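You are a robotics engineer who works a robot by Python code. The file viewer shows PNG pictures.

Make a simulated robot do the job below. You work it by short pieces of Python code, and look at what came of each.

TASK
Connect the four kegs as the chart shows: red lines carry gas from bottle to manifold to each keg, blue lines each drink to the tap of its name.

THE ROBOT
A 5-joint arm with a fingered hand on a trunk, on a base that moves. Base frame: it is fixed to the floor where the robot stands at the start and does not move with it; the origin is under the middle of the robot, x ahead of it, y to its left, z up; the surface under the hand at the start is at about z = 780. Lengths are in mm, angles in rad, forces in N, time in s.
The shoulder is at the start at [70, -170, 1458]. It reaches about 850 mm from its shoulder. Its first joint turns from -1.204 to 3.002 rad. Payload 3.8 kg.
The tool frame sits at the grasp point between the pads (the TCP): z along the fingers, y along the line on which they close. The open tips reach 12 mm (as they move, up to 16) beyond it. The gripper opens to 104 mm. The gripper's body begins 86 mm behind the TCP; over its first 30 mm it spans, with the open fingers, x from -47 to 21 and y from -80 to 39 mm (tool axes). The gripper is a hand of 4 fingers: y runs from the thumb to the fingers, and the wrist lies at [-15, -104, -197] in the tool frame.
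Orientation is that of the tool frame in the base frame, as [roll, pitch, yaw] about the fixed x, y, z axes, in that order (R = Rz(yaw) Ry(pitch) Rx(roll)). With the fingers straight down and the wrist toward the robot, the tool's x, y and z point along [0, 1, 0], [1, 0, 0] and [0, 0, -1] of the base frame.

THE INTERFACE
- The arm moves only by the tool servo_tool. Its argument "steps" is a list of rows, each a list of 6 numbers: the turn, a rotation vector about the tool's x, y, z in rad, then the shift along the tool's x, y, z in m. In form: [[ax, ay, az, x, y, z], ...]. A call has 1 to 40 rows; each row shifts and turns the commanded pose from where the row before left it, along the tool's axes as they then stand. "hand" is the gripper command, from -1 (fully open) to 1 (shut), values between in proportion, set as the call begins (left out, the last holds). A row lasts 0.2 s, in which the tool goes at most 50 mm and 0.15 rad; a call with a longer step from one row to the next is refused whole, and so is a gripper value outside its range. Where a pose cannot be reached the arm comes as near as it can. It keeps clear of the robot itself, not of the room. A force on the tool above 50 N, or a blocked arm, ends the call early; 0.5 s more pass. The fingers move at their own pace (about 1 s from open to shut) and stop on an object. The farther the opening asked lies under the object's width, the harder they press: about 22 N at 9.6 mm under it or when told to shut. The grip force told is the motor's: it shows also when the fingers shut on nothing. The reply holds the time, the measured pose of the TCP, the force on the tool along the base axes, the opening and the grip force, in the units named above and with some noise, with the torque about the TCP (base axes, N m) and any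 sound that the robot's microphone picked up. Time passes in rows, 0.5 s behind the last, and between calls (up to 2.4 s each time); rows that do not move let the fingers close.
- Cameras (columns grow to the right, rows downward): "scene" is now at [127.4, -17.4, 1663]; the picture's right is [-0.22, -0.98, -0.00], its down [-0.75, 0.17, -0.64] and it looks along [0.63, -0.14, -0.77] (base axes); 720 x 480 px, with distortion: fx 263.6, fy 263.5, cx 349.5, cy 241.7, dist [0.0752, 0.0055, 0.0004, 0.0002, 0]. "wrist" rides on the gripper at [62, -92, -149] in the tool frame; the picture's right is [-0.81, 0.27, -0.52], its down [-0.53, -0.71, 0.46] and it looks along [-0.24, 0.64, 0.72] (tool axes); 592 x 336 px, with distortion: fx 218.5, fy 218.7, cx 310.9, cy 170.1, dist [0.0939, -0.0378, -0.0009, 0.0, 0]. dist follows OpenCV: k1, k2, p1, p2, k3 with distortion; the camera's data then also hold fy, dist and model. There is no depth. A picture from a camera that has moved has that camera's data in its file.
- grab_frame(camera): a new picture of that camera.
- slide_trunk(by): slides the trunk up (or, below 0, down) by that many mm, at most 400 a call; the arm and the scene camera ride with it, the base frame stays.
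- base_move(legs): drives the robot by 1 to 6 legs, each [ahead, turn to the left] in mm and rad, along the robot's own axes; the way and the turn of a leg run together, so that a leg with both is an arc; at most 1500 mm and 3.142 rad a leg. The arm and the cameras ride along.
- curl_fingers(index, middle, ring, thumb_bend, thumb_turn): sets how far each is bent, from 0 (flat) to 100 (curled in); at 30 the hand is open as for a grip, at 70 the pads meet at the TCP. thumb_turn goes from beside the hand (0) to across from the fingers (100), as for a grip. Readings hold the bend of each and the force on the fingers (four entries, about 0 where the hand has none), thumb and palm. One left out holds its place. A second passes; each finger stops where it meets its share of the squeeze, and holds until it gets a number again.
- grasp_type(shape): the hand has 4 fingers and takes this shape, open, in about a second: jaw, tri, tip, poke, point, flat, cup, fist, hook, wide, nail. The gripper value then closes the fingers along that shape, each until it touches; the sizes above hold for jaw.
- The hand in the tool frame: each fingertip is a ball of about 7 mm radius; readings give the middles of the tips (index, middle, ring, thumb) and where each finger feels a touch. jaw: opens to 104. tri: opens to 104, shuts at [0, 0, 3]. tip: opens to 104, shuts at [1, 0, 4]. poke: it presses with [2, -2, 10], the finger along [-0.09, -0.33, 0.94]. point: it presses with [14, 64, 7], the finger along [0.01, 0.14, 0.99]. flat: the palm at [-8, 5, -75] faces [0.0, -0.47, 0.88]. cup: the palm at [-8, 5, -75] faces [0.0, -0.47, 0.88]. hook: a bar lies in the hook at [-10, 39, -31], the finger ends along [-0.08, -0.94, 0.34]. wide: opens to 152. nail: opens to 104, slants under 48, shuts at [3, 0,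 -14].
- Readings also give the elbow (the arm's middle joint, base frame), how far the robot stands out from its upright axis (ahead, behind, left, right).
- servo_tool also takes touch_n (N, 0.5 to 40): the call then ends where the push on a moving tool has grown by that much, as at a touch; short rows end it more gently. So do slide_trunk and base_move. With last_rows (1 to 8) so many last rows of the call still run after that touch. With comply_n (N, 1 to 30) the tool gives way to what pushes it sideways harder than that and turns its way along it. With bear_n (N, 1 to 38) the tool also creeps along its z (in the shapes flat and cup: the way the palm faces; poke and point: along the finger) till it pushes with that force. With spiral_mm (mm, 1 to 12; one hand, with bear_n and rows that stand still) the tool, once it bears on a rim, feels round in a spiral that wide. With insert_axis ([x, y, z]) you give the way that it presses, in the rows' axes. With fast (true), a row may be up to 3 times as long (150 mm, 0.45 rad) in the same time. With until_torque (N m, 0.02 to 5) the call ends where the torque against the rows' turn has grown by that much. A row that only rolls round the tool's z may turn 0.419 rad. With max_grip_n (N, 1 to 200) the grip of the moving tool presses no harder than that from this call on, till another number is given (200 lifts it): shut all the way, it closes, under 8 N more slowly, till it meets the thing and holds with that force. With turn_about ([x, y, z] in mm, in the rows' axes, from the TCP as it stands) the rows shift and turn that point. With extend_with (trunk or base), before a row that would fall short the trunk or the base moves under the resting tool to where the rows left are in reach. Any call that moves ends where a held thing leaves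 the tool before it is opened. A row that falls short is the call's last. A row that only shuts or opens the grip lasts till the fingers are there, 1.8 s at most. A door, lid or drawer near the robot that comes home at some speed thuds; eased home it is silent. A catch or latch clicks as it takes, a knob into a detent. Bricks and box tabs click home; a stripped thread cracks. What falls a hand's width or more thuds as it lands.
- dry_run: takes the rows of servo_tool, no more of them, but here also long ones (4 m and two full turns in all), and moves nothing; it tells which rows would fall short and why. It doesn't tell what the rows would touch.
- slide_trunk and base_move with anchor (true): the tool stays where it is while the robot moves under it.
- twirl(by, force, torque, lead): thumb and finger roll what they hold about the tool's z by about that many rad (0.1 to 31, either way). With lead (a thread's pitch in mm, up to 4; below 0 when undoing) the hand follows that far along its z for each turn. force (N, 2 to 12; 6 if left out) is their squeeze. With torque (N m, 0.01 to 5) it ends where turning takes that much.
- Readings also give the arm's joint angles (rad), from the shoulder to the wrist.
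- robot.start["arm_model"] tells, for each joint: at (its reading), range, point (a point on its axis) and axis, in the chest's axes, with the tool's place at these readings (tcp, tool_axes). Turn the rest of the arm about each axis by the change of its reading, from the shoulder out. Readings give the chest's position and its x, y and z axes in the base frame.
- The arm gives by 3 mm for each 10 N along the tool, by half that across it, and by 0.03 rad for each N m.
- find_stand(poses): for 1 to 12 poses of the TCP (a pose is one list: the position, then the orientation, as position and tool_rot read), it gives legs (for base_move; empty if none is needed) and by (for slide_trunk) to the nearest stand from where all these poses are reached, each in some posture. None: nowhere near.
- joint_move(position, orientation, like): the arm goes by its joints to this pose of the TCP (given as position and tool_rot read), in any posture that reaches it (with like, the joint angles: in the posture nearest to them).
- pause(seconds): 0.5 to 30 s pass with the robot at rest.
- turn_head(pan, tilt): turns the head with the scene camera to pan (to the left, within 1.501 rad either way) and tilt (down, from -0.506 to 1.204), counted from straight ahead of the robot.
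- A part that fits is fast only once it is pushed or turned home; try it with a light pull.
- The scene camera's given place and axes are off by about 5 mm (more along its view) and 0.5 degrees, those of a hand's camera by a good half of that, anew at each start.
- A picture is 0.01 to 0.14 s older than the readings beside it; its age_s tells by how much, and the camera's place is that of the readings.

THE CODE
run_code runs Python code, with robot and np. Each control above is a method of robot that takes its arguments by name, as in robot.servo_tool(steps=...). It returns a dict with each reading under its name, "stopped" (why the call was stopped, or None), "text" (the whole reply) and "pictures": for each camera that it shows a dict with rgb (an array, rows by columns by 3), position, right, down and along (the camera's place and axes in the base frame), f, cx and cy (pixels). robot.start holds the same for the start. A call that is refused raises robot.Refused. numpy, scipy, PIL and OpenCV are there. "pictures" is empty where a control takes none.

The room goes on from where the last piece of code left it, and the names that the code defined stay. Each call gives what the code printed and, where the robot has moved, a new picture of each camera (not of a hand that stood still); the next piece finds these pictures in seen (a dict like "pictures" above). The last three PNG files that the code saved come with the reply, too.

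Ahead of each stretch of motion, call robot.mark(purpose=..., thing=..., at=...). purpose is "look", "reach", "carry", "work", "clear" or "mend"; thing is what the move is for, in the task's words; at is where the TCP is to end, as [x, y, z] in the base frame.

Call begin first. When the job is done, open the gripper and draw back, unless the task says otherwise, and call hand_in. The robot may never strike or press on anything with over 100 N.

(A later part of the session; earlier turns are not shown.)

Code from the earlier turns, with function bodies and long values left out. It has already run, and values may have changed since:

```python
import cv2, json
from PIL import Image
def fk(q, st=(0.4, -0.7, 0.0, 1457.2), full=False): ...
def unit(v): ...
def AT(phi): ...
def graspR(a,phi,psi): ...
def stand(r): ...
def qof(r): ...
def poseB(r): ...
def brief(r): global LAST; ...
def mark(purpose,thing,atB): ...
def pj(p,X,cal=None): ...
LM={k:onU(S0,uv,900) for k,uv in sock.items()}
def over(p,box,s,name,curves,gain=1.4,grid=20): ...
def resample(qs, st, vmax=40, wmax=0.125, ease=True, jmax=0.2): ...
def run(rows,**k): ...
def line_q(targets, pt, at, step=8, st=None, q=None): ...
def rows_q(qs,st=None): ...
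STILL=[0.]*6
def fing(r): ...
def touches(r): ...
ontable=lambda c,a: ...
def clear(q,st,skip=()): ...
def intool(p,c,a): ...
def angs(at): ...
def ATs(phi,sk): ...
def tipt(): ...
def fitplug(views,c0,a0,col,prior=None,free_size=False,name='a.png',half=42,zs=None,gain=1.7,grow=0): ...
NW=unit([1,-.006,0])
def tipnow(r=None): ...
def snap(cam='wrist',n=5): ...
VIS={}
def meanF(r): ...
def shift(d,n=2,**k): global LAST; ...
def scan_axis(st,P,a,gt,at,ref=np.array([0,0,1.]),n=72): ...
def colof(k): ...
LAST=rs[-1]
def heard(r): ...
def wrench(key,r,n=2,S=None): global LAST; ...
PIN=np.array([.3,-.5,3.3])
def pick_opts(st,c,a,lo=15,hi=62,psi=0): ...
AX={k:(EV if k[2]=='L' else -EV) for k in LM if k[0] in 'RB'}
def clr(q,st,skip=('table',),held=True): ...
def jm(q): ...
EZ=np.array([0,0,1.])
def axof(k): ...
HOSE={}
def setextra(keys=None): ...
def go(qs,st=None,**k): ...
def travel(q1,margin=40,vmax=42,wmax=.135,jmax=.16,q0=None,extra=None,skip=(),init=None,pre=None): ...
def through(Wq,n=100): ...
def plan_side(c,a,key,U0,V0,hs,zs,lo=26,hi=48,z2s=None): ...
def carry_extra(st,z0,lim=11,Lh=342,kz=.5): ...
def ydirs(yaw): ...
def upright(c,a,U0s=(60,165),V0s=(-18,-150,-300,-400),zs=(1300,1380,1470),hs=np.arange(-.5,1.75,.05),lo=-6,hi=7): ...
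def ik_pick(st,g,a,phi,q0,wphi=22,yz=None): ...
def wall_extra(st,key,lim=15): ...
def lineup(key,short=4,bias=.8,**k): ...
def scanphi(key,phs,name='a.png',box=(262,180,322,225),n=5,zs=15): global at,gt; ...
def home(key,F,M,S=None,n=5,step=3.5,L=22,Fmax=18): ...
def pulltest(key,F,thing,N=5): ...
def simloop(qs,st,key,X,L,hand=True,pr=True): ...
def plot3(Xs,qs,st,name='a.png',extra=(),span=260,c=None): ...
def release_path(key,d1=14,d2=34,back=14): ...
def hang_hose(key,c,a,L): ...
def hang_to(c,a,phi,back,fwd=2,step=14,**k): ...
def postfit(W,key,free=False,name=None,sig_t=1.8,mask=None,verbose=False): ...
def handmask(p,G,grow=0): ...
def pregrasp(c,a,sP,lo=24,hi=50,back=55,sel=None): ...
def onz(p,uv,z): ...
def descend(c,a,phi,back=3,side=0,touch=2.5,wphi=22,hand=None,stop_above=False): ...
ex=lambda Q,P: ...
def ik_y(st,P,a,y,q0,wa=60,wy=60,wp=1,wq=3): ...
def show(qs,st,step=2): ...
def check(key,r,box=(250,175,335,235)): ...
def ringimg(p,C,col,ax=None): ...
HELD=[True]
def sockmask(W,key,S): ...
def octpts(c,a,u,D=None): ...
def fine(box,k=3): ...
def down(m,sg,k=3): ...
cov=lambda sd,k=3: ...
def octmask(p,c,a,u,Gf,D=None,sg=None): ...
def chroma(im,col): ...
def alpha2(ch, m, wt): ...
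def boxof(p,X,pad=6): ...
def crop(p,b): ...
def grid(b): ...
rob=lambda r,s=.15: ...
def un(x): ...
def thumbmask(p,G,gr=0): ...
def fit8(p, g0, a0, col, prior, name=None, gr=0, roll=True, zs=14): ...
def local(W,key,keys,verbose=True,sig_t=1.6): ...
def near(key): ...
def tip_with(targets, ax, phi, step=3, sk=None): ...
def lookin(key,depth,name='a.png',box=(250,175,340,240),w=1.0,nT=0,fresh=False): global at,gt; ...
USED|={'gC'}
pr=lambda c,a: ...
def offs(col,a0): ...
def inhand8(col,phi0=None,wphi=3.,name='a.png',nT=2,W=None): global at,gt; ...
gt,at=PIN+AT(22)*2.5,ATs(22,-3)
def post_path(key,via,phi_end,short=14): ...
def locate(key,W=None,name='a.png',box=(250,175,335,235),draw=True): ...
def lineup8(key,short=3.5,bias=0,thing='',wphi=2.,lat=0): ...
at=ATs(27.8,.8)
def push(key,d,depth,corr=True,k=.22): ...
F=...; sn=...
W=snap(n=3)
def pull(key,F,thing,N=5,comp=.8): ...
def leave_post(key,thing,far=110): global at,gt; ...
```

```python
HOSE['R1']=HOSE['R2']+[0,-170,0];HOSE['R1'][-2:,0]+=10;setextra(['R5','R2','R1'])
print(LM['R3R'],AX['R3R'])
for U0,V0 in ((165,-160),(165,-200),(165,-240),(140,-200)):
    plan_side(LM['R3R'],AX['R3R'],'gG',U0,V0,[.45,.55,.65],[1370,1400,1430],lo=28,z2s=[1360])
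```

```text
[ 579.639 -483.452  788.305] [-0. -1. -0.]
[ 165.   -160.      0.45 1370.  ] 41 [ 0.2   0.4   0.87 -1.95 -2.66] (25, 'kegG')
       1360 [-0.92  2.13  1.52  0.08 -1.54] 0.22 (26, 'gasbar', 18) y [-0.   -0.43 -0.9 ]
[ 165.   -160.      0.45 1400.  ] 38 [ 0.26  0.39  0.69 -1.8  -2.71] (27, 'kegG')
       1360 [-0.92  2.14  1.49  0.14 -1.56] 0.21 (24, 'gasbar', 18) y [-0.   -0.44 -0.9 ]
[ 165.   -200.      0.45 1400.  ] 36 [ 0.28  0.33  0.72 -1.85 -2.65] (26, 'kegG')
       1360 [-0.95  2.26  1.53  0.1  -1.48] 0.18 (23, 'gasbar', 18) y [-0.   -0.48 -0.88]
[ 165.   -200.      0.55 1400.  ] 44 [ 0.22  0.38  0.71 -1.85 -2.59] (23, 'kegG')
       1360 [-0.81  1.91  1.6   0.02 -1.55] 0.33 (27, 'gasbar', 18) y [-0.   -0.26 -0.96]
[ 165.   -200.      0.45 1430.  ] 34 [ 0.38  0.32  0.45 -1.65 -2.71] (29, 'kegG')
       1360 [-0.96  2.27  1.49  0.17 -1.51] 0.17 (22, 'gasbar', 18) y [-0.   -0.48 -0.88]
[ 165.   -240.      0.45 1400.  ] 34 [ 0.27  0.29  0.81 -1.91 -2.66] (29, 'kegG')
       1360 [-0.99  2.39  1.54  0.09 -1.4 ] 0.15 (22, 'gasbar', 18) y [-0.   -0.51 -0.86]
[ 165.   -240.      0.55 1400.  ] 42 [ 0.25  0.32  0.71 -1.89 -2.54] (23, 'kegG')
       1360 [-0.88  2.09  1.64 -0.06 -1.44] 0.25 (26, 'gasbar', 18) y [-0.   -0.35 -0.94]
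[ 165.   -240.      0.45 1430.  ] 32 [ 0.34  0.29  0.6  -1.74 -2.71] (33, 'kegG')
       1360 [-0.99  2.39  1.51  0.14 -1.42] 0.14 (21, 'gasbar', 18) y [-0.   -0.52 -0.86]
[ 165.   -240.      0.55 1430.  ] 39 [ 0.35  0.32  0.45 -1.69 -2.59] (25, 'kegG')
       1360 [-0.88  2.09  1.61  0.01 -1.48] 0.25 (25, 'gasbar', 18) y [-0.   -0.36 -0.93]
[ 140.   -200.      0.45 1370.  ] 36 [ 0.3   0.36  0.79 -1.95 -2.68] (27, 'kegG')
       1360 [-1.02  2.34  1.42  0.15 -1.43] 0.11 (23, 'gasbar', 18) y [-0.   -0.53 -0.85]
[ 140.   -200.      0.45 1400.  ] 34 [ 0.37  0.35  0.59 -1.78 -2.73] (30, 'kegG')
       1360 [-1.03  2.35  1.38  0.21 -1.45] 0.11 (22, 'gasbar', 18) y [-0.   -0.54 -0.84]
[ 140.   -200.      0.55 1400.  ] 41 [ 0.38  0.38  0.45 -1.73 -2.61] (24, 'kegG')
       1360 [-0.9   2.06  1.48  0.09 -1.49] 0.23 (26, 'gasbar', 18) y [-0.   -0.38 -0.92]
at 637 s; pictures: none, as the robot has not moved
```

```python
def shunt(sT,h1=None,h2=-.15):
    s=stand(LAST);h1=s[2] if h1 is None else h1
    A=np.array([[np.cos(h1),np.cos(h2)],[np.sin(h1),np.sin(h2)]]);d=np.linalg.solve(A,np.array(sT[:2])-s[:2])
    legs=([[0,h1-s[2]]] if abs(h1-s[2])>.01 else [])+[[d[0],0],[0,h2-h1],[d[1],0],[0,sT[2]-h2]];return [[float(a),float(b)] for a,b in legs]
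def simlegs(legs,q=None):
    s=list(stand(LAST));q=qof(LAST) if q is None else q
    for L,T in legs:
        w=(999,);n=12
        for i in range(n):
            s[2]+=T/n/2;s[0]+=L/n*np.cos(s[2]);s[1]+=L/n*np.sin(s[2]);s[2]+=T/n/2;w=min(w,clear(q,tuple(s),('self',)))
        print(np.round([L,T],2),np.round(s,2),w,fk(q,tuple(s))[0].round())
legs=shunt((165,-200,.49));simlegs(legs)
print([l for l in LAST['text'].split('\n') if l.startswith(('robot','stands'))])
```

```text
[-272.81    0.  ] [ -67.12 -164.92    0.57 1464.  ] (67, 'kegC', 27) [ 481. -264. 1007.]
[ 0.   -0.72] [ -67.12 -164.92   -0.15 1464.  ] (163, 'counter', 27) [ 282. -599. 1007.]
[234.76   0.  ] [ 165.   -200.     -0.15 1464.  ] (123, 'counter', 27) [ 514. -634. 1007.]
[0.   0.64] [ 165.   -200.      0.49 1464.  ] (54, 'kegG', 27) [ 704. -340. 1007.]
['robot x, y, heading: [158.7, -37.0, 0.435]', 'stands out: [436.0, 272.0, 309.0, 484.0]']
at 637 s; pictures: none, as the robot has not moved
```

```python
mark('reach','red line for GINGER gas',LM['R3R']+EZ*50)
r=robot.base_move(legs=legs);brief(r)
S=snap('scene',8)
print({k:(ringimg(S,LM[k],colof(k))[0]-pj(S,LM[k])).round(2) for k in('tC','tT','tL','tG','gG','gT')})
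Image.fromarray(cv2.resize(S['rgb'].astype(np.uint8),None,fx=2,fy=2,interpolation=cv2.INTER_CUBIC)).save('s.png')
```

```text
t=643.8 stop=None P=[ 707.5 -330.9 1007.2] F=[0.1 0.  0.2] T=[-0.01 -0.02  0.01] w=38.7 gf=0.0 q=[-0.583  0.796  1.815 -0.005 -0.571] st=[ 166.742 -197.37     0.504 1462.3  ]
{'tC': array([ 0.17, -0.12]), 'tT': array([ 0.03, -0.12]), 'tL': array([ 0.01, -0.11]), 'tG': array([-0.07, -0.1 ]), 'gG': array([-0.11, -0.06]), 'gT': array([ 0.08, -0.08])}
at 644 s; pictures: scene, wrist, s.png
```

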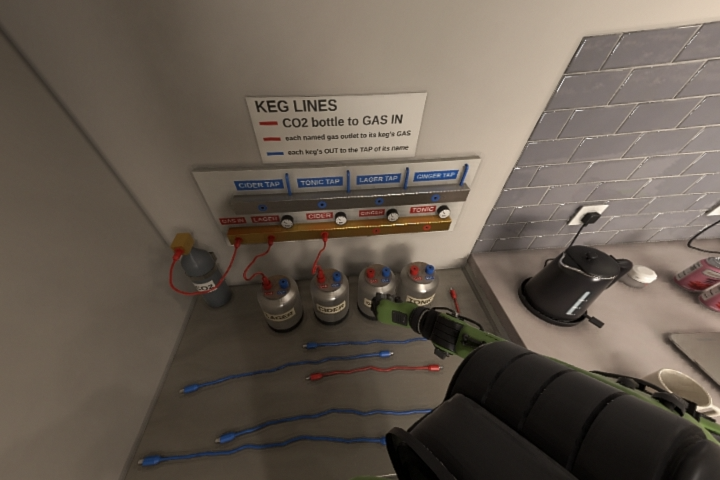

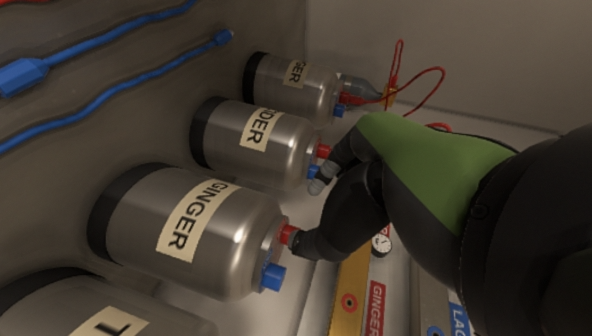

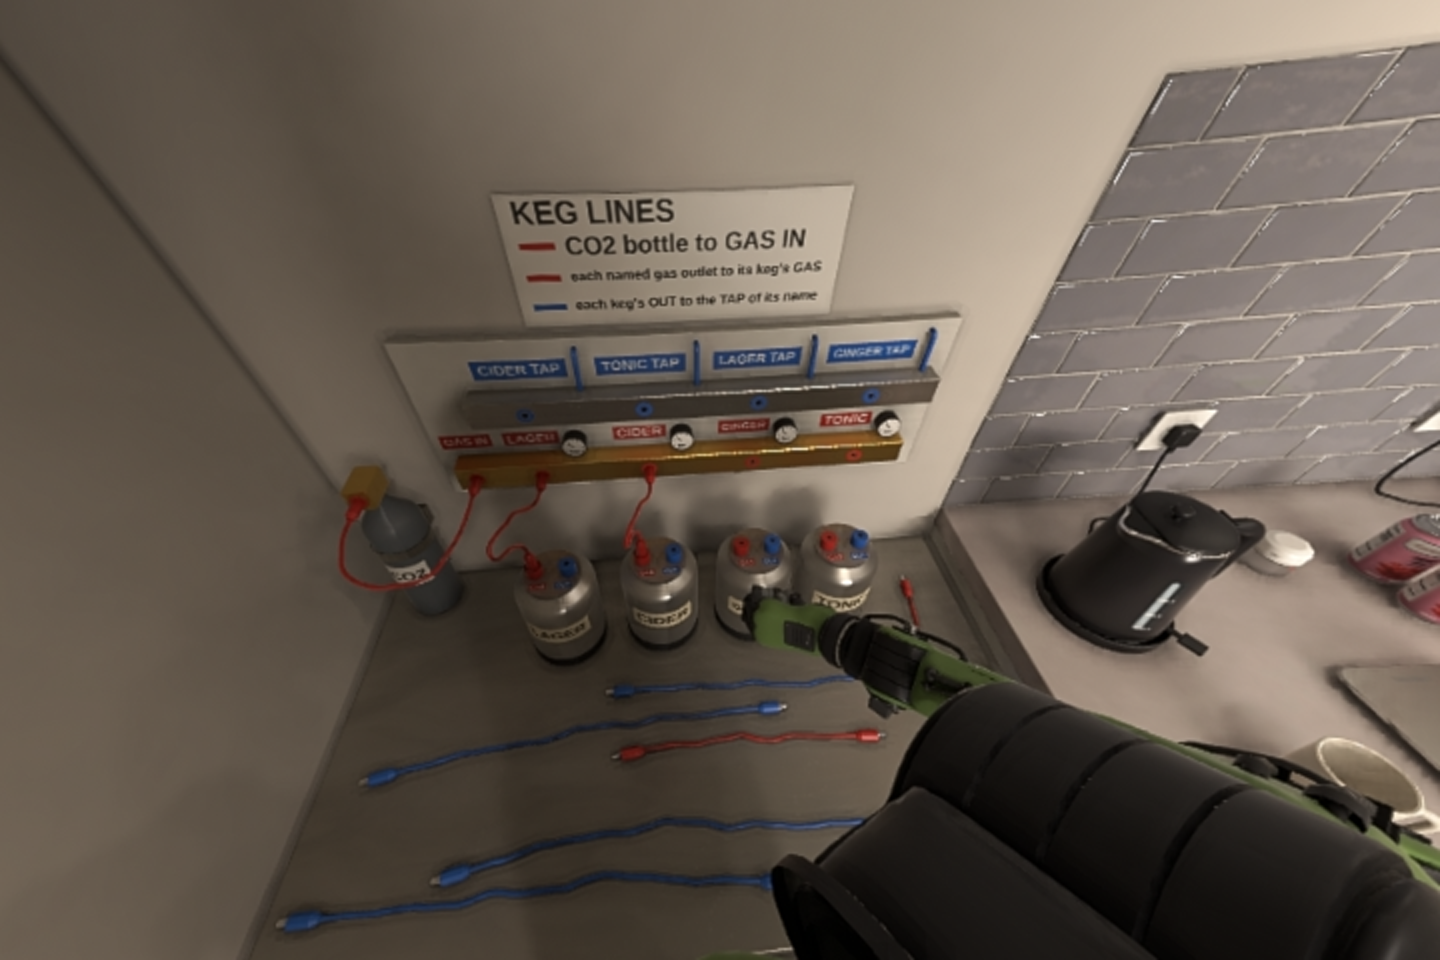

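```python
for k in ('R3R','R3L','B1L','B2L','B3L','B3R','B4L'):
    cc,aa=fitplug([S],LM[k],AX[k],k[0].lower(),ontable,half=36,name=None);print(k,(cc-LM[k]).round(1),aa.round(2));LM[k],AX[k]=cc,unit(aa*[1,1,0])
st=stand(LAST);sP=(st[0],st[1],st[2],1405);c,a=LM['R3R'].copy(),AX['R3R'].copy()
ph,qP,qpre=pregrasp(c,a,sP,back=60)
print(clear(qpre,st));qs=travel(qpre,margin=40)
```

```text
R3R [-0.1  1.7 -0.3] [-0.1  -0.99 -0.  ]
R3L [ 3.4  0.9 -0.2] [-0.1  1.  -0. ]
B1L [ 0.3 -0.5 -0.6] [ 0.07  1.   -0.  ]
B2L [-0.6 -1.3 -0.2] [-0.13  0.99 -0.  ]
B3L [-7.1  0.2 -0.4] [-0.14  0.99 -0.  ]
B3R [ 0.7  0.7 -0.2] [-0.01 -1.   -0.  ]
B4L [13.1  0.8 -0.2] [ 0.02  1.   -0.  ]
phi 43 [ 0.38  0.36  0.45 -1.75 -2.56] pre [ 0.51  0.35  0.37 -1.91 -2.5 ] [ 596. -443.  833.] (-25, 'kegG', 28)
(9, 'kegG', 28)
23 rows [[708, -330, 1006], [706, -392, 928], [704, -440, 878], [672, -465, 855], [625, -479, 846], [590, -471, 860]] [(51, 'kegG'), (44, 'kegG'), (44, 'kegT'), (49, 'table'), (39, 'table'), (27, 'kegG')] 27
at 644 s; pictures: none, as the robot has not moved
```

```python
a=unit([-.03,-1,0]);PIN_TIP=PIN.copy();PIN=np.array([2.,-.5,-7.])
for z in (1390,1400,1410,1420):
    s=(st[0],st[1],st[2],z);print(z,[(round(ph),q.round(2),round(jm(q),2),clr(q,s)) for ph,q in pick_opts(s,c,a,20,55)])
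sP=(st[0],st[1],st[2],1410);ph,qP=min(pick_opts(sP,c,a,20,55),key=lambda o:abs(o[0]-36))
qs=travel(qP,margin=40)
```

```text
1390 [(42, array([ 0.27,  0.36,  0.66, -1.84, -2.59]), np.float64(0.15), (21, 'kegG', 25))]
1400 [(41, array([ 0.32,  0.35,  0.53, -1.76, -2.59]), np.float64(0.18), (21, 'kegG', 25))]
1410 [(40, array([ 0.32,  0.37,  0.52, -1.72, -2.64]), np.float64(0.17), (24, 'kegG', 25))]
1420 [(38, array([ 0.43,  0.35,  0.26, -1.57, -2.64]), np.float64(-0.09), (24, 'kegG', 25))]
22 rows [[708, -330, 1006], [711, -393, 932], [706, -445, 878], [681, -478, 853], [642, -499, 845], [592, -495, 836]] [(51, 'kegG'), (42, 'kegG'), (40, 'kegT'), (47, 'table'), (40, 'table'), (39, 'kegG')] 39
at 644 s; pictures: none, as the robot has not moved
```

```python
sP=(st[0],st[1],st[2],1398);ph,qP=min(pick_opts(sP,c,a,20,55),key=lambda o:abs(o[0]-36))
qs=travel(qP,margin=55)
mark('reach','red line for GINGER gas',c)
r=robot.grasp_type(shape='nail');brief(r);fing(r)
r=go(qs,hand=.56);fing(r)
W=snap();c1,a1=fitplug([W],c,a,'r',ontable,half=36,name='a.png',grow=0);print(c1.round(1),a1.round(3),fitplug.cost)
```

```text
23 rows [[708, -330, 1006], [691, -389, 931], [692, -438, 883], [671, -468, 865], [632, -489, 861], [588, -495, 854]] [(51, 'kegG'), (59, 'kegG'), (55, 'kegT'), (58, 'table'), (55, 'table'), (54, 'kegG')] 54
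t=644.7 stop=None P=[ 707.4 -331.2 1007.2] F=[ 0.2 -0.2 -0.3] T=[0.04 0.01 0.01] w=91.4 gf=0.1 q=[-0.583  0.796  1.813 -0.003 -0.571] st=[ 166.716 -197.172    0.504 1462.3  ]
   tips [[-0.4, 57.7, 2.2], [-8.6, -3.5, -47.4], [-24.7, -7.6, -56.4], [-0.4, -59.3, 2.3]] forces [0.1, 0.0, 0.0, 0.0, 0.0, 0.0] bend [32.0, 93.0, 95.0, 34.0, 98.0]
t=649.9 stop=None P=[ 572.9 -474.8  840.9] F=[ 0.8 -0.3 -0.1] T=[-0.05  0.    0.02] w=23.4 gf=0.1 q=[ 0.312  0.354  0.55  -1.775 -2.587] st=[ 167.014 -197.134    0.504 1462.3  ]
    ["joints allow a turn about the tool's z of: [0.0, 0.0]"]
   tips [[2.5, 19.6, -14.5], [-8.6, -3.5, -47.4], [-25.3, -6.8, -55.7], [3.4, -19.3, -14.9]] forces [0.0, 0.0, 0.0, 0.0, 0.0, 0.2] bend [72.0, 93.0, 95.0, 50.0, 100.0]
[ 567.1 -478.2  788. ] [-0.169 -0.986  0.   ] 0.09793829094273258
at 650 s; pictures: scene, wrist, a.png
```

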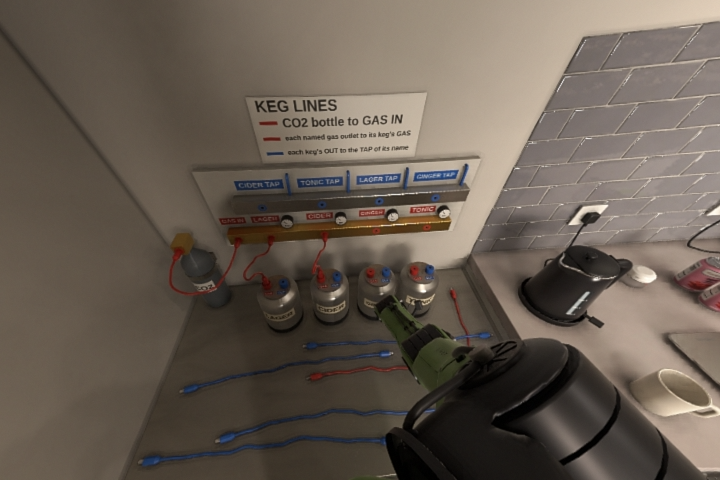

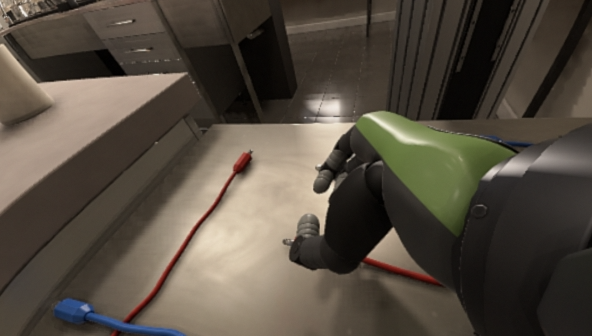

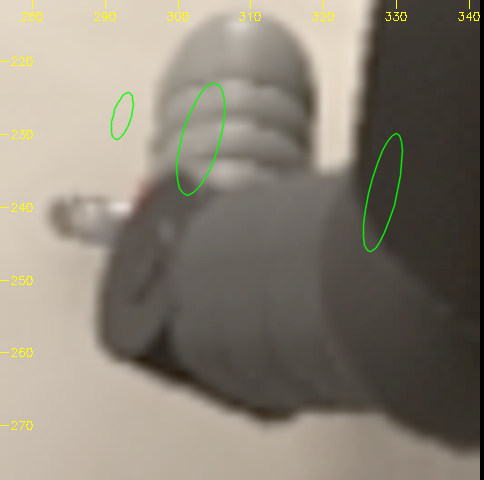

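```python
PIN=PIN_TIP.copy()
r=robot.grasp_type(shape='tip');brief(r);fing(r)
W=snap();c1,a1=fitplug([W],c,a,'r',ontable,half=36,name='a.png',grow=0);print(c1.round(1),a1.round(3),fitplug.cost)
```

```text
t=650.8 stop=None P=[ 572.7 -475.2  840.9] F=[ 0.4  0.8 -0.1] T=[ 0.    0.   -0.01] w=91.7 gf=0.1 q=[ 0.312  0.354  0.548 -1.773 -2.587] st=[ 166.803 -197.06     0.504 1462.3  ]
   tips [[0.0, 57.6, 1.8], [-8.6, -3.5, -47.4], [-25.3, -6.8, -55.7], [1.0, -58.4, 2.0]] forces [0.0, 0.0, 0.0, 0.0, 0.0, 0.0] bend [32.0, 93.0, 95.0, 33.0, 98.0]
[ 579.8 -483.1  788. ] [-0.057 -0.998 -0.   ] 0.3897543018909327
at 651 s; pictures: scene, wrist, a.png
```

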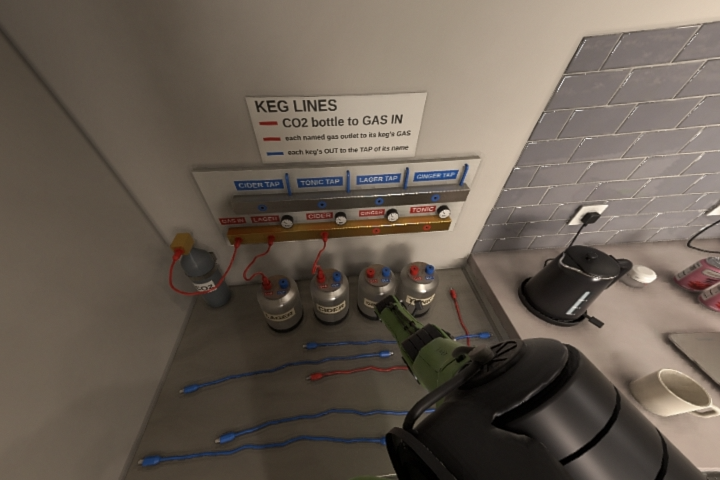

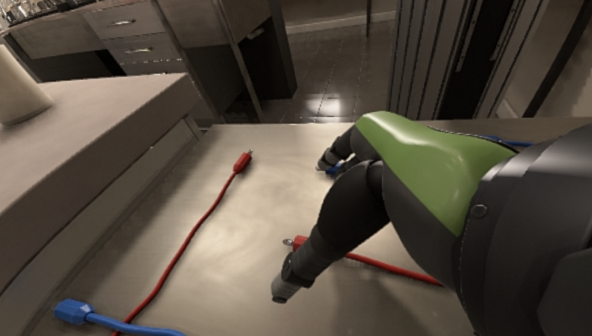

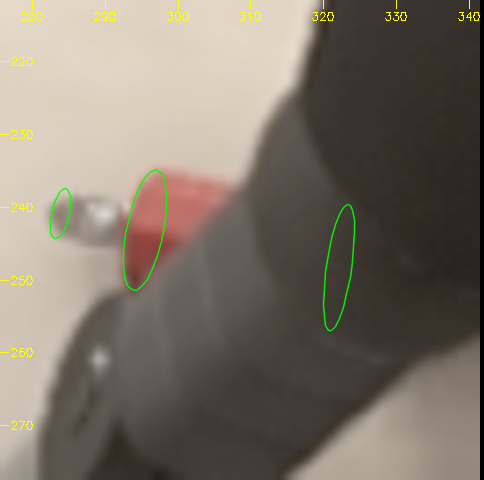

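```python
def touchdown(c,a,phi,col,back=3,side=0,touch=2.5,wphi=22):
    st=stand(LAST);W=snap(n=3);P,R=W['pose']
    c2,a2=fitplug([W],c,a,col,lambda cc,aa:ontable(cc,aa)+[(aa-a)@np.cross(EZ,a)*20],half=34,name='b.png',grow=-1);a2=unit(a2*[1,1,0])
    g2=c2-a2*back+graspR(a2,30,0)[:,1]*side;print('   plug now',c2.round(1),a2.round(3),'pinch-target',(P+R@PIN-g2).round(1),angs(R.T@a2),round(fitplug.cost,1))
    if np.linalg.norm((P+R@PIN-g2)[:2])>7: raise SystemExit
    pf,Rf=fk(qof(LAST),st);off=(pf+Rf@PIN)-(P+R@PIN);p0=P+R@PIN;qs=[qof(LAST)]
    for i,z in enumerate(np.arange(p0[2]-2.5,783,-2.5)):
        xy=g2[:2]+(p0[:2]-g2[:2])*max(0,1-(i+1)/2);qs.append(ik_pick(st,np.r_[xy,z]+off,a2,phi,qs[-1],wphi))
    print('   end',qs[-1].round(2),clr(qs[-1],st))
    r=run(rows_q(qs),touch_n=touch);P,R=poseB(LAST)
    print('   pinch point',(P+R@PIN).round(1),angs(R.T@a2),'y',R[:,1].round(3));fing(r)
    W=snap(n=3);cc,aa=fitplug([W],c2,a2,col,ontable,half=34,name='a.png',grow=-2);g_,a_=intool(W,cc,aa);print('   plug in tool',g_.round(1),angs(a_),'offset',round((g_[2]-3.3)*a_[0]-(g_[0]-.3)*a_[2],1),touches(r));return g_,a_
c,a=c1,unit([-.04,-1,0]);st=stand(LAST);sP=(st[0],st[1],st[2],1396)
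qm=ik_pick(sP,c-a*3+EZ*18,a,39,qof(LAST));print(qm.round(2),angs(fk(qm,sP)[1].T@a),clr(qm,sP))
r=go(resample(through([qof(LAST),(qof(LAST)+qm)/2,qm]),st,vmax=16,wmax=.08),hand=.35)
brief(robot.slide_trunk(by=1396-stand(LAST)[3]))
g_,a_=touchdown(c,a,39,'r')
```

```text
[ 0.21  0.38  0.84 -1.96 -2.6 ] phi 43.6 skew 0.1 (18, 'kegG', 25)
t=652.0 stop=None P=[ 581.2 -478.4  875.9] F=[-1.  -0.1  0.9] T=[ 0.   -0.03  0.01] w=51.6 gf=0.1 q=[ 0.201  0.38   0.853 -1.962 -2.597] st=[ 166.419 -197.21     0.504 1462.3  ]
    ["joints allow a turn about the tool's z of: [0.0, 0.0]"]
t=653.4 stop=None P=[ 581.9 -479.5  810.4] F=[ 0.4 -0.8  0.3] T=[-0.03 -0.02 -0.02] w=33.3 gf=0.1 q=[ 0.202  0.382  0.848 -1.96  -2.597] st=[ 166.06  -197.558    0.504 1397.8  ]
   plug now [ 580.9 -483.8  788. ] [-0.051 -0.999  0.   ] pinch-target [ 1.1 -2.8 19.9] phi 43.5 skew 1.1 0.8
   end [ 0.27  0.37  0.66 -1.84 -2.6 ] (18, 'kegG', 25)
t=655.8 stop=stopped in row 9: the force on the tool changed by as much as was asked; the commanded pose now lies on the row's line, as far along as the tool got P=[ 579.3 -475.9  791.9] F=[0.7 0.7 2. ] T=[-0.02 -0.   -0.01] w=33.2 gf=0.0 q=[ 0.265  0.367  0.691 -1.866 -2.597] st=[ 166.047 -197.459    0.504 1397.8  ]
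    ['touch: [[-5.1, 24.9, 11.2], -, -, [-5.3, -27.2, 11.0]]', "joints allow a turn about the tool's z of: [0.0, 0.0]", "stopped in row 9: the force on the tool changed by as much as was asked; the commanded pose now lies on the row's line, as far along as the tool got"]
   pinch point [ 579.7 -478.3  789.7] phi 42.4 skew -0.1 y [-0.999  0.053  0.003]
   tips [[-0.1, 24.1, 3.5], [-8.6, -3.5, -47.4], [-25.3, -6.8, -55.7], [1.7, -25.0, 3.3]] forces [0.4, 0.1, 0.0, 0.0, 1.0, 0.0] bend [56.0, 93.0, 95.0, 57.0, 100.0]
   plug in tool [ 1.6 -0.7  8.4] phi 42.5 skew 1.7 offset 2.9 [array([-5.1, 24.9, 11.2]), None, None, array([ -5.3, -27.2,  11. ])]
at 656 s; pictures: scene, wrist, b.png, a.png
```

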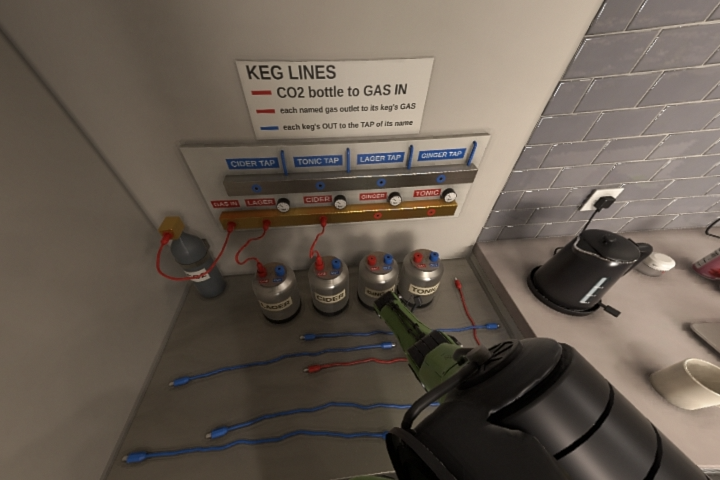

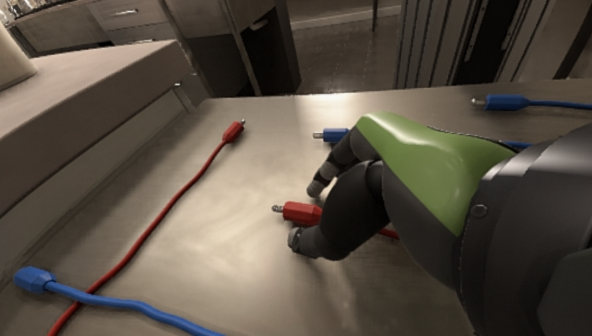

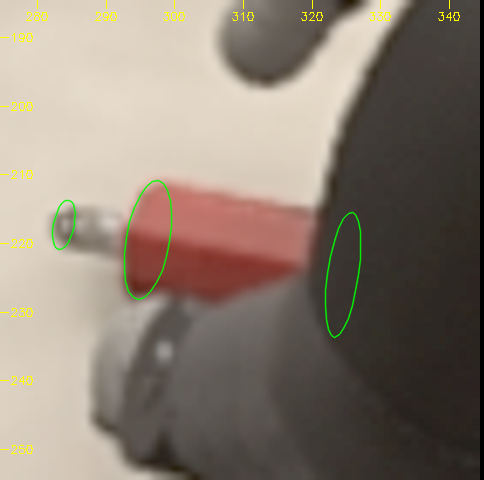

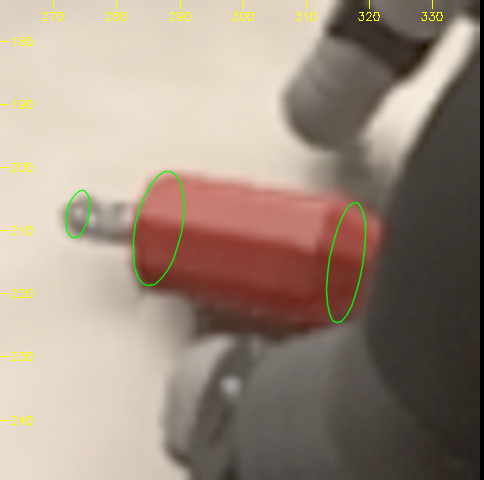

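```python
r=run([STILL]*4,hand=1);fing(r);HELD[0]=True
gt,at=np.array([2.,-.7,7.5]),ATs(42.5,-2);inhand8('r',42.5,1.);Wref=VIS['W'];ref=(gt.copy(),at.copy())
```

```text
t=657.1 stop=None P=[ 579.7 -476.   792.1] F=[ 0.6 -0.   0.3] T=[-0.01 -0.02  0.05] w=7.7 gf=13.5 q=[ 0.265  0.367  0.691 -1.866 -2.597] st=[ 166.159 -197.545    0.504 1397.8  ]
    ['mean force: [0.5, -0.03, 1.64]', 'touch: [[2.2, 4.6, 5.9], -, -, [1.4, -11.6, 3.2]]', "joints allow a turn about the tool's z of: [0.0, 0.0]"]
   tips [[2.0, 8.3, 5.4], [-9.4, -3.9, -48.7], [-24.8, -6.7, -55.4], [0.5, -16.3, 2.5]] forces [11.4, 0.1, 0.1, 0.1, 12.7, 0.1] bend [67.0, 94.0, 96.0, 65.0, 100.0]
   in hand [ 1.6 -2.   7.6] phi 43.8 skew 0.8 offset 2.3 ym -2.1 cost 12.7 tip px [273.6 208.9] 9.5 [0.7, 10.1, 4.4] [0.9, -15.2, 3.4]
at 658 s; pictures: scene, wrist, a.png
```

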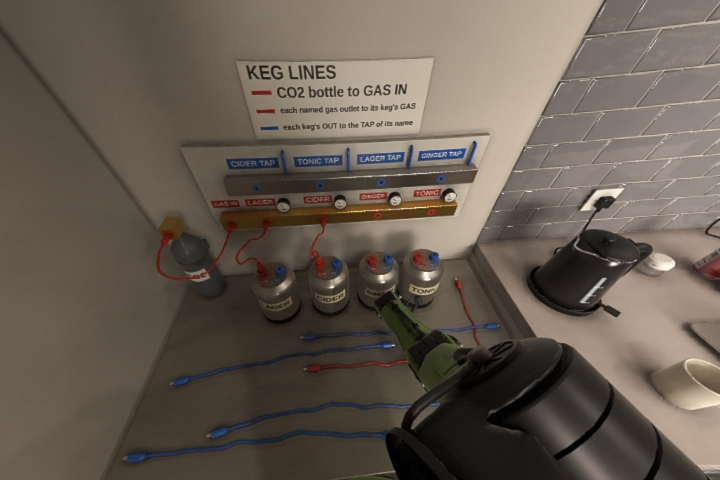

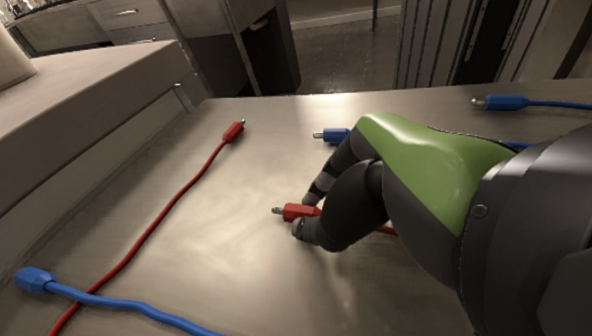

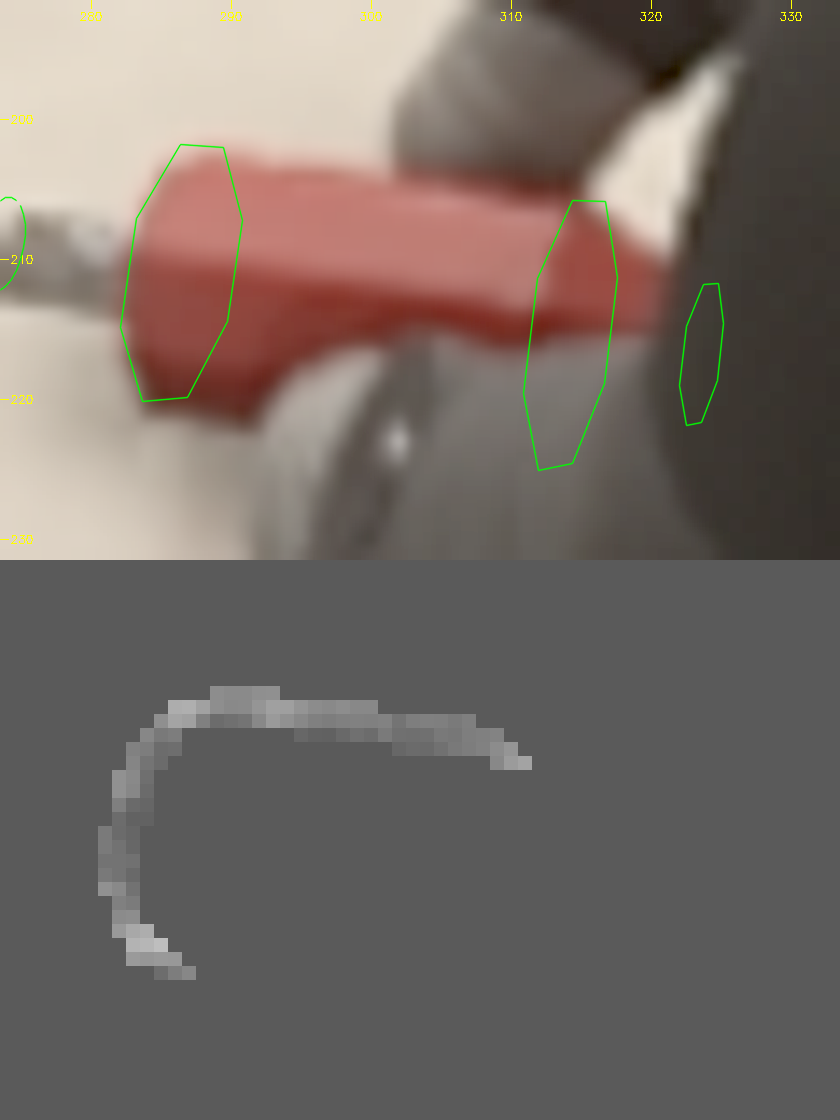

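```python
st=stand(LAST);gt,at=np.array([1.8,-1.2,7.3]),ATs(42.5,-1);key='gG'
for z in (1280,1310,1340,1370,1398):
    s2=(st[0],st[1],st[2],z)
    for short in (14,0,-13):
        o=[q for q in scan_axis(s2,LM[key]-NW*short,NW,tipt(),at,ref=EZ) if q[4]<0 and q[1]>1.2]
        print(z,short,[(q.round(2),round(jm(q),2),clr(q,s2),fk(q,s2)[1][:,1].round(2)) for q in o])
```

```text
1280 14 [(array([-0.4 ,  1.47,  1.55,  0.47, -1.53]), np.float64(0.73), (33, 'kegG', 16), array([-0.01,  0.41, -0.91]))]
1280 0 [(array([-0.51,  1.66,  1.57,  0.36, -1.51]), np.float64(0.63), (44, 'gasbar', 18), array([-0.02,  0.2 , -0.98]))]
1280 -13 [(array([-0.58,  1.8 ,  1.56,  0.31, -1.48]), np.float64(0.56), (30, 'gasbar', 18), array([-0.02,  0.06, -1.  ]))]
1310 14 [(array([-0.55,  1.64,  1.61,  0.3 , -1.58]), np.float64(0.58), (45, 'kegG', 19), array([-0.02,  0.15, -0.99]))]
1310 0 [(array([-0.63,  1.79,  1.6 ,  0.23, -1.54]), np.float64(0.51), (43, 'gasbar', 18), array([-0.02,  0.  , -1.  ]))]
1310 -13 [(array([-0.68,  1.89,  1.58,  0.2 , -1.5 ]), np.float64(0.45), (29, 'gasbar', 18), array([-0.02, -0.1 , -0.99]))]
1340 14 [(array([-0.69,  1.79,  1.65,  0.14, -1.59]), np.float64(0.44), (49, 'kegG', 19), array([-0.02, -0.08, -1.  ]))]
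1340 0 [(array([-0.75,  1.91,  1.63,  0.1 , -1.54]), np.float64(0.39), (42, 'gasbar', 18), array([-0.02, -0.18, -0.98]))]
1340 -13 [(array([-0.8 ,  1.99,  1.59,  0.09, -1.5 ]), np.float64(0.34), (29, 'gasbar', 18), array([-0.02, -0.26, -0.97]))]
1370 14 [(array([-0.82,  1.94,  1.68, -0.02, -1.57]), np.float64(0.31), (54, 'kegG', 19), array([-0.02, -0.28, -0.96]))]
1370 0 [(array([-0.87,  2.03,  1.64, -0.02, -1.52]), np.float64(0.26), (42, 'gasbar', 18), array([-0.02, -0.34, -0.94]))]
1370 -13 [(array([-0.91,  2.1 ,  1.6 , -0.02, -1.48]), np.float64(0.22), (29, 'gasbar', 18), array([-0.02, -0.39, -0.92]))]
1398 14 [(array([-0.95,  2.07,  1.69, -0.14, -1.52]), np.float64(0.19), (56, 'gasbar', 18), array([-0.02, -0.43, -0.9 ]))]
1398 0 [(array([-0.98,  2.14,  1.64, -0.12, -1.48]), np.float64(0.15), (42, 'gasbar', 18), array([-0.02, -0.46, -0.89]))]
1398 -13 [(array([-1.02,  2.19,  1.58, -0.1 , -1.44]), np.float64(0.12), (29, 'gasbar', 18), array([-0.02, -0.49, -0.87]))]
at 658 s; pictures: none, as the robot has not moved
```

```python
s2=(st[0],st[1],st[2],1310);qg=[q for q in scan_axis(s2,LM[key]-NW*14,NW,tipt(),at,ref=EZ) if q[4]<0 and q[1]>1.2][0]
q0=qof(LAST);q=q0;Wq=[q0]
for P_,a_,y_ in (((582,-480,815),(0,-1,-.03),(-.97,0,-.22)),((590,-465,850),(.2,-1,-.1),(-.7,0,-.7)),((620,-430,900),(.5,-.85,-.1),(-.3,0,-.95)),((670,-395,985),(.85,-.5,0),(0,0,-1)),((722,-365,1085),(.97,-.2,0),(0,0,-1)),((762,-348,1170),(1,0,0),(0,0,-1))):
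    q=ik_y(st,P_,a_,y_,q,wa=35,wy=50);Wq.append(q)
qs=resample(through(Wq),st,vmax=32,wmax=.11,jmax=.13)
show(qs,st);print()
qs2=resample(through([qs[-1],(qs[-1]+qg)/2,qg]),s2,vmax=30,wmax=.1,jmax=.1);show(qs2,s2,1)
```

```text
[ 0.26  0.37  0.69 -1.87 -2.6 ] [ 579. -483.  788.] [-0.04 -1.   -0.  ] [-1.    0.05  0.  ] 4 (-1, 'table', 26)
[ 0.18  0.37  0.88 -1.91 -2.55] [ 583. -481.  795.] [-0.01 -1.    0.01] [-1.    0.03 -0.08] 8 (5, 'table', 20)
[ 0.05  0.38  1.14 -1.93 -2.48] [ 585. -480.  807.] [ 0.02 -1.    0.02] [-0.98 -0.01 -0.21] 10 (13, 'table', 20)
[-0.09  0.4   1.39 -1.91 -2.38] [ 581. -479.  821.] [ 0.05 -1.    0.03] [-0.93 -0.04 -0.36] 12 (24, 'table', 20)
[-0.22  0.42  1.6  -1.81 -2.27] [ 586. -474.  834.] [ 0.08 -1.   -0.01] [-0.84 -0.05 -0.54] 12 (34, 'table', 20)
[-0.35  0.45  1.79 -1.67 -2.16] [ 590. -466.  848.] [ 0.14 -0.99 -0.07] [-0.72 -0.04 -0.7 ] 11 (47, 'table', 20)
[-0.49  0.51  1.91 -1.46 -2.09] [ 595. -460.  859.] [ 0.25 -0.96 -0.13] [-0.59 -0.03 -0.81] 10 (57, 'table', 19)
[-0.6   0.58  1.99 -1.23 -2.04] [ 608. -447.  874.] [ 0.39 -0.9  -0.18] [-0.47 -0.01 -0.88] 8 (69, 'table', 19)
[-0.71  0.7   2.08 -1.04 -1.98] [ 624. -427.  907.] [ 0.55 -0.81 -0.2 ] [-0.37  0.   -0.93] 6 (99, 'table', 19)
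[-0.78  0.92  2.17 -0.94 -1.92] [ 653. -411.  954.] [ 0.71 -0.69 -0.15] [-0.29 -0.06 -0.96] 6 (94, 'kegT', 27)
[-0.8   1.13  2.24 -0.93 -1.84] [ 682. -384. 1003.] [ 0.81 -0.59 -0.09] [-0.21 -0.11 -0.97] 5 (92, 'kegG', 27)
[-0.77  1.32  2.33 -1.03 -1.69] [ 710. -369. 1057.] [ 0.81 -0.58 -0.02] [-0.14 -0.13 -0.98] 5 (95, 'kegG', 25)
[-0.72  1.47  2.38 -1.13 -1.56] [ 737. -355. 1112.] [ 0.8  -0.59  0.07] [-0.04 -0.14 -0.99] 4 (123, 'kegG', 19)
[-0.65  1.56  2.41 -1.2  -1.48] [ 759. -346. 1159.] [ 0.78 -0.61  0.14] [ 0.06 -0.13 -0.99] 2 (144, 'gauges', 27)
[-0.63  1.58  2.41 -1.21 -1.47] [ 763. -344. 1168.] [ 0.77 -0.61  0.15] [ 0.08 -0.12 -0.99] 1 (140, 'tapbar', 27)

[-0.63  1.58  2.41 -1.21 -1.47] [ 763. -344. 1080.] [ 0.77 -0.61  0.15] [ 0.08 -0.12 -0.99] 1 (75, 'kegG', 19)
[-0.63  1.58  2.38 -1.15 -1.47] [ 770. -342. 1077.] [ 0.79 -0.6   0.14] [ 0.07 -0.11 -0.99] 1 (69, 'kegG', 19)
[-0.63  1.58  2.33 -1.06 -1.48] [ 782. -337. 1072.] [ 0.82 -0.56  0.13] [ 0.07 -0.09 -0.99] 1 (60, 'kegG', 19)
[-0.62  1.59  2.28 -0.96 -1.49] [ 793. -333. 1068.] [ 0.84 -0.53  0.11] [ 0.07 -0.07 -1.  ] 1 (52, 'kegG', 19)
[-0.62  1.59  2.23 -0.86 -1.49] [ 804. -329. 1065.] [ 0.86 -0.5   0.1 ] [ 0.07 -0.05 -1.  ] 0 (43, 'kegG', 18)
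[-0.61  1.6   2.18 -0.77 -1.5 ] [ 814. -326. 1062.] [ 0.88 -0.46  0.09] [ 0.06 -0.03 -1.  ] 0 (34, 'kegG', 18)
[-0.6   1.6   2.13 -0.67 -1.51] [ 824. -324. 1060.] [ 0.9  -0.42  0.08] [ 0.06 -0.01 -1.  ] 0 (27, 'kegG', 18)
[-0.6   1.6   2.07 -0.57 -1.51] [ 833. -323. 1059.] [ 0.92 -0.38  0.06] [ 0.05  0.   -1.  ] -1 (22, 'kegG', 18)
[-0.59  1.61  2.02 -0.47 -1.52] [ 841. -322. 1059.] [ 0.94 -0.35  0.05] [ 0.05  0.02 -1.  ] -1 (20, 'kegG', 18)
[-0.59  1.61  1.97 -0.38 -1.53] [ 848. -322. 1059.] [ 0.95 -0.31  0.04] [ 0.04  0.04 -1.  ] -1 (21, 'kegG', 18)
[-0.58  1.62  1.92 -0.28 -1.53] [ 855. -322. 1060.] [ 0.96 -0.26  0.04] [ 0.03  0.06 -1.  ] -2 (22, 'kegG', 18)
[-0.58  1.62  1.87 -0.18 -1.54] [ 861. -323. 1062.] [ 0.97 -0.22  0.03] [ 0.03  0.07 -1.  ] -2 (23, 'kegG', 18)
[-0.57  1.62  1.81 -0.09 -1.55] [ 866. -325. 1065.] [ 0.98 -0.18  0.02] [ 0.02  0.09 -1.  ] -3 (26, 'kegG', 18)
[-0.57  1.63  1.76  0.01 -1.55] [ 870. -327. 1068.] [ 0.99 -0.14  0.01] [ 0.01  0.11 -0.99] -3 (24, 'gasbar', 27)
[-0.56  1.63  1.71  0.11 -1.56] [ 873. -330. 1072.] [ 1.   -0.09  0.01] [ 0.    0.12 -0.99] -3 (20, 'gasbar', 27)
[-0.56  1.64  1.66  0.2  -1.57] [ 876. -333. 1077.] [ 1.   -0.05  0.  ] [-0.01  0.14 -0.99] -4 (17, 'gasbar', 27)
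[-0.55  1.64  1.62  0.27 -1.57] [ 877. -336. 1081.] [ 1.   -0.02  0.  ] [-0.01  0.15 -0.99] -4 (16, 'gasbar', 27)
[-0.55  1.64  1.61  0.3  -1.58] [ 877. -337. 1083.] [ 1.   -0.01 -0.  ] [-0.02  0.15 -0.99] -4 (16, 'gasbar', 27)
[-0.55  1.64  1.61  0.3  -1.58] [ 877. -337. 1083.] [ 1.   -0.01 -0.  ] [-0.02  0.15 -0.99] -4 (16, 'gasbar', 27)
at 658 s; pictures: none, as the robot has not moved
```

```python
qe=ik_y(st,(765,-350,1172),(1,.1,0),(0,0,-1),qg+[0,-.2,0,.4,-.3],wa=35,wy=50,wq=6)
Wq=Wq[:4]
for P_,a_,y_,f in (((665,-395,985),(.85,-.5,0),(-.1,0,-1),.4),((720,-368,1088),(.97,-.2,0),(0,0,-1),.75)):
    Wq.append(ik_y(st,P_,a_,y_,Wq[3]+(qe-Wq[3])*f,wa=25,wy=50,wq=25))
Wq.append(qe)
qs=resample(through(Wq),st,vmax=32,wmax=.11,jmax=.13)
show(qs[12:],st);print()
qs2=resample(through([qs[-1],(qs[-1]+qg)/2,qg]),s2,vmax=30,wmax=.1,jmax=.1);show(qs2,s2,1)
```

```text
[-0.5   0.52  1.93 -1.43 -2.08] [ 598. -457.  862.] [ 0.27 -0.95 -0.14] [-0.57 -0.03 -0.82] 10 (60, 'table', 19)
[-0.62  0.6   2.01 -1.2  -2.04] [ 612. -443.  881.] [ 0.42 -0.89 -0.19] [-0.45 -0.01 -0.89] 8 (75, 'table', 19)
[-0.74  0.76  2.1  -1.01 -1.95] [ 628. -427.  917.] [ 0.58 -0.79 -0.2 ] [-0.35 -0.   -0.94] 6 (107, 'table', 19)
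[-0.83  1.02  2.18 -0.91 -1.84] [ 655. -414.  961.] [ 0.73 -0.67 -0.15] [-0.29 -0.07 -0.95] 6 (91, 'kegT', 27)
[-0.86  1.18  2.19 -0.74 -1.81] [ 676. -375.  987.] [ 0.86 -0.49 -0.16] [-0.24 -0.07 -0.97] 5 (82, 'kegG', 27)
[-0.85  1.24  2.11 -0.48 -1.86] [ 690. -346.  994.] [ 0.94 -0.31 -0.16] [-0.2  -0.03 -0.98] 2 (63, 'kegG', 27)
[-0.85  1.28  2.   -0.22 -1.92] [ 700. -333.  997.] [ 0.98 -0.14 -0.15] [-0.17  0.   -0.99] 1 (52, 'kegG', 27)
[-0.84  1.31  1.88  0.04 -1.98] [ 707. -332. 1002.] [ 0.99  0.01 -0.12] [-0.13  0.04 -0.99] -1 (46, 'kegG', 27)
[-0.83  1.33  1.75  0.3  -2.04] [ 711. -338. 1014.] [ 0.98  0.16 -0.07] [-0.1   0.08 -0.99] -3 (49, 'kegG', 27)
[-0.82  1.36  1.62  0.55 -2.1 ] [ 715. -349. 1033.] [ 0.96  0.3  -0.01] [-0.07  0.13 -0.99] -4 (63, 'kegG', 27)
[-0.8   1.42  1.48  0.81 -2.14] [ 719. -363. 1064.] [0.9  0.43 0.05] [-0.05  0.18 -0.98] -5 (83, 'kegG', 18)
[-0.75  1.53  1.39  1.01 -2.1 ] [ 739. -362. 1115.] [0.84 0.54 0.08] [-0.06  0.2  -0.98] -5 (103, 'kegT', 16)
[-0.69  1.62  1.35  1.09 -2.  ] [ 764. -352. 1161.] [0.81 0.59 0.07] [-0.08  0.2  -0.98] -6 (86, 'tapbar', 23)
[-0.68  1.64  1.34  1.11 -1.98] [ 768. -350. 1170.] [0.8  0.59 0.07] [-0.08  0.19 -0.98] -6 (80, 'tapbar', 23)

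[-0.68  1.64  1.34  1.11 -1.98] [ 768. -350. 1082.] [0.8  0.59 0.07] [-0.08  0.19 -0.98] -6 (57, 'kegG', 18)
[-0.67  1.64  1.36  1.06 -1.96] [ 776. -347. 1080.] [0.83 0.56 0.06] [-0.08  0.18 -0.98] -5 (51, 'kegG', 18)
[-0.65  1.64  1.39  0.96 -1.91] [ 790. -342. 1077.] [0.86 0.5  0.04] [-0.07  0.17 -0.98] -5 (42, 'kegG', 18)
[-0.64  1.64  1.42  0.87 -1.86] [ 805. -338. 1075.] [0.9  0.44 0.03] [-0.07  0.16 -0.99] -5 (36, 'kegG', 18)
[-0.62  1.64  1.45  0.77 -1.81] [ 818. -336. 1074.] [0.93 0.37 0.02] [-0.06  0.15 -0.99] -4 (33, 'kegG', 18)
[-0.61  1.64  1.48  0.68 -1.77] [ 831. -334. 1074.] [0.95 0.3  0.01] [-0.05  0.14 -0.99] -4 (33, 'kegG', 18)
[-0.6   1.64  1.51  0.58 -1.72] [ 844. -334. 1075.] [0.97 0.23 0.  ] [-0.05  0.14 -0.99] -4 (34, 'kegG', 18)
[-0.58  1.64  1.55  0.49 -1.67] [ 856. -334. 1076.] [0.99 0.15 0.  ] [-0.04  0.14 -0.99] -4 (36, 'gasbar', 27)
[-0.57  1.64  1.58  0.4  -1.62] [ 867. -335. 1079.] [1.   0.07 0.  ] [-0.03  0.15 -0.99] -4 (25, 'gasbar', 27)
[-0.56  1.64  1.6   0.33 -1.59] [ 874. -337. 1082.] [ 1.    0.02 -0.  ] [-0.02  0.15 -0.99] -4 (18, 'gasbar', 27)
[-0.55  1.64  1.61  0.3  -1.58] [ 877. -337. 1083.] [ 1.   -0.01 -0.  ] [-0.02  0.15 -0.99] -4 (16, 'gasbar', 27)
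[-0.55  1.64  1.61  0.3  -1.58] [ 877. -337. 1083.] [ 1.   -0.01 -0.  ] [-0.02  0.15 -0.99] -4 (16, 'gasbar', 27)
at 658 s; pictures: none, as the robot has not moved
```

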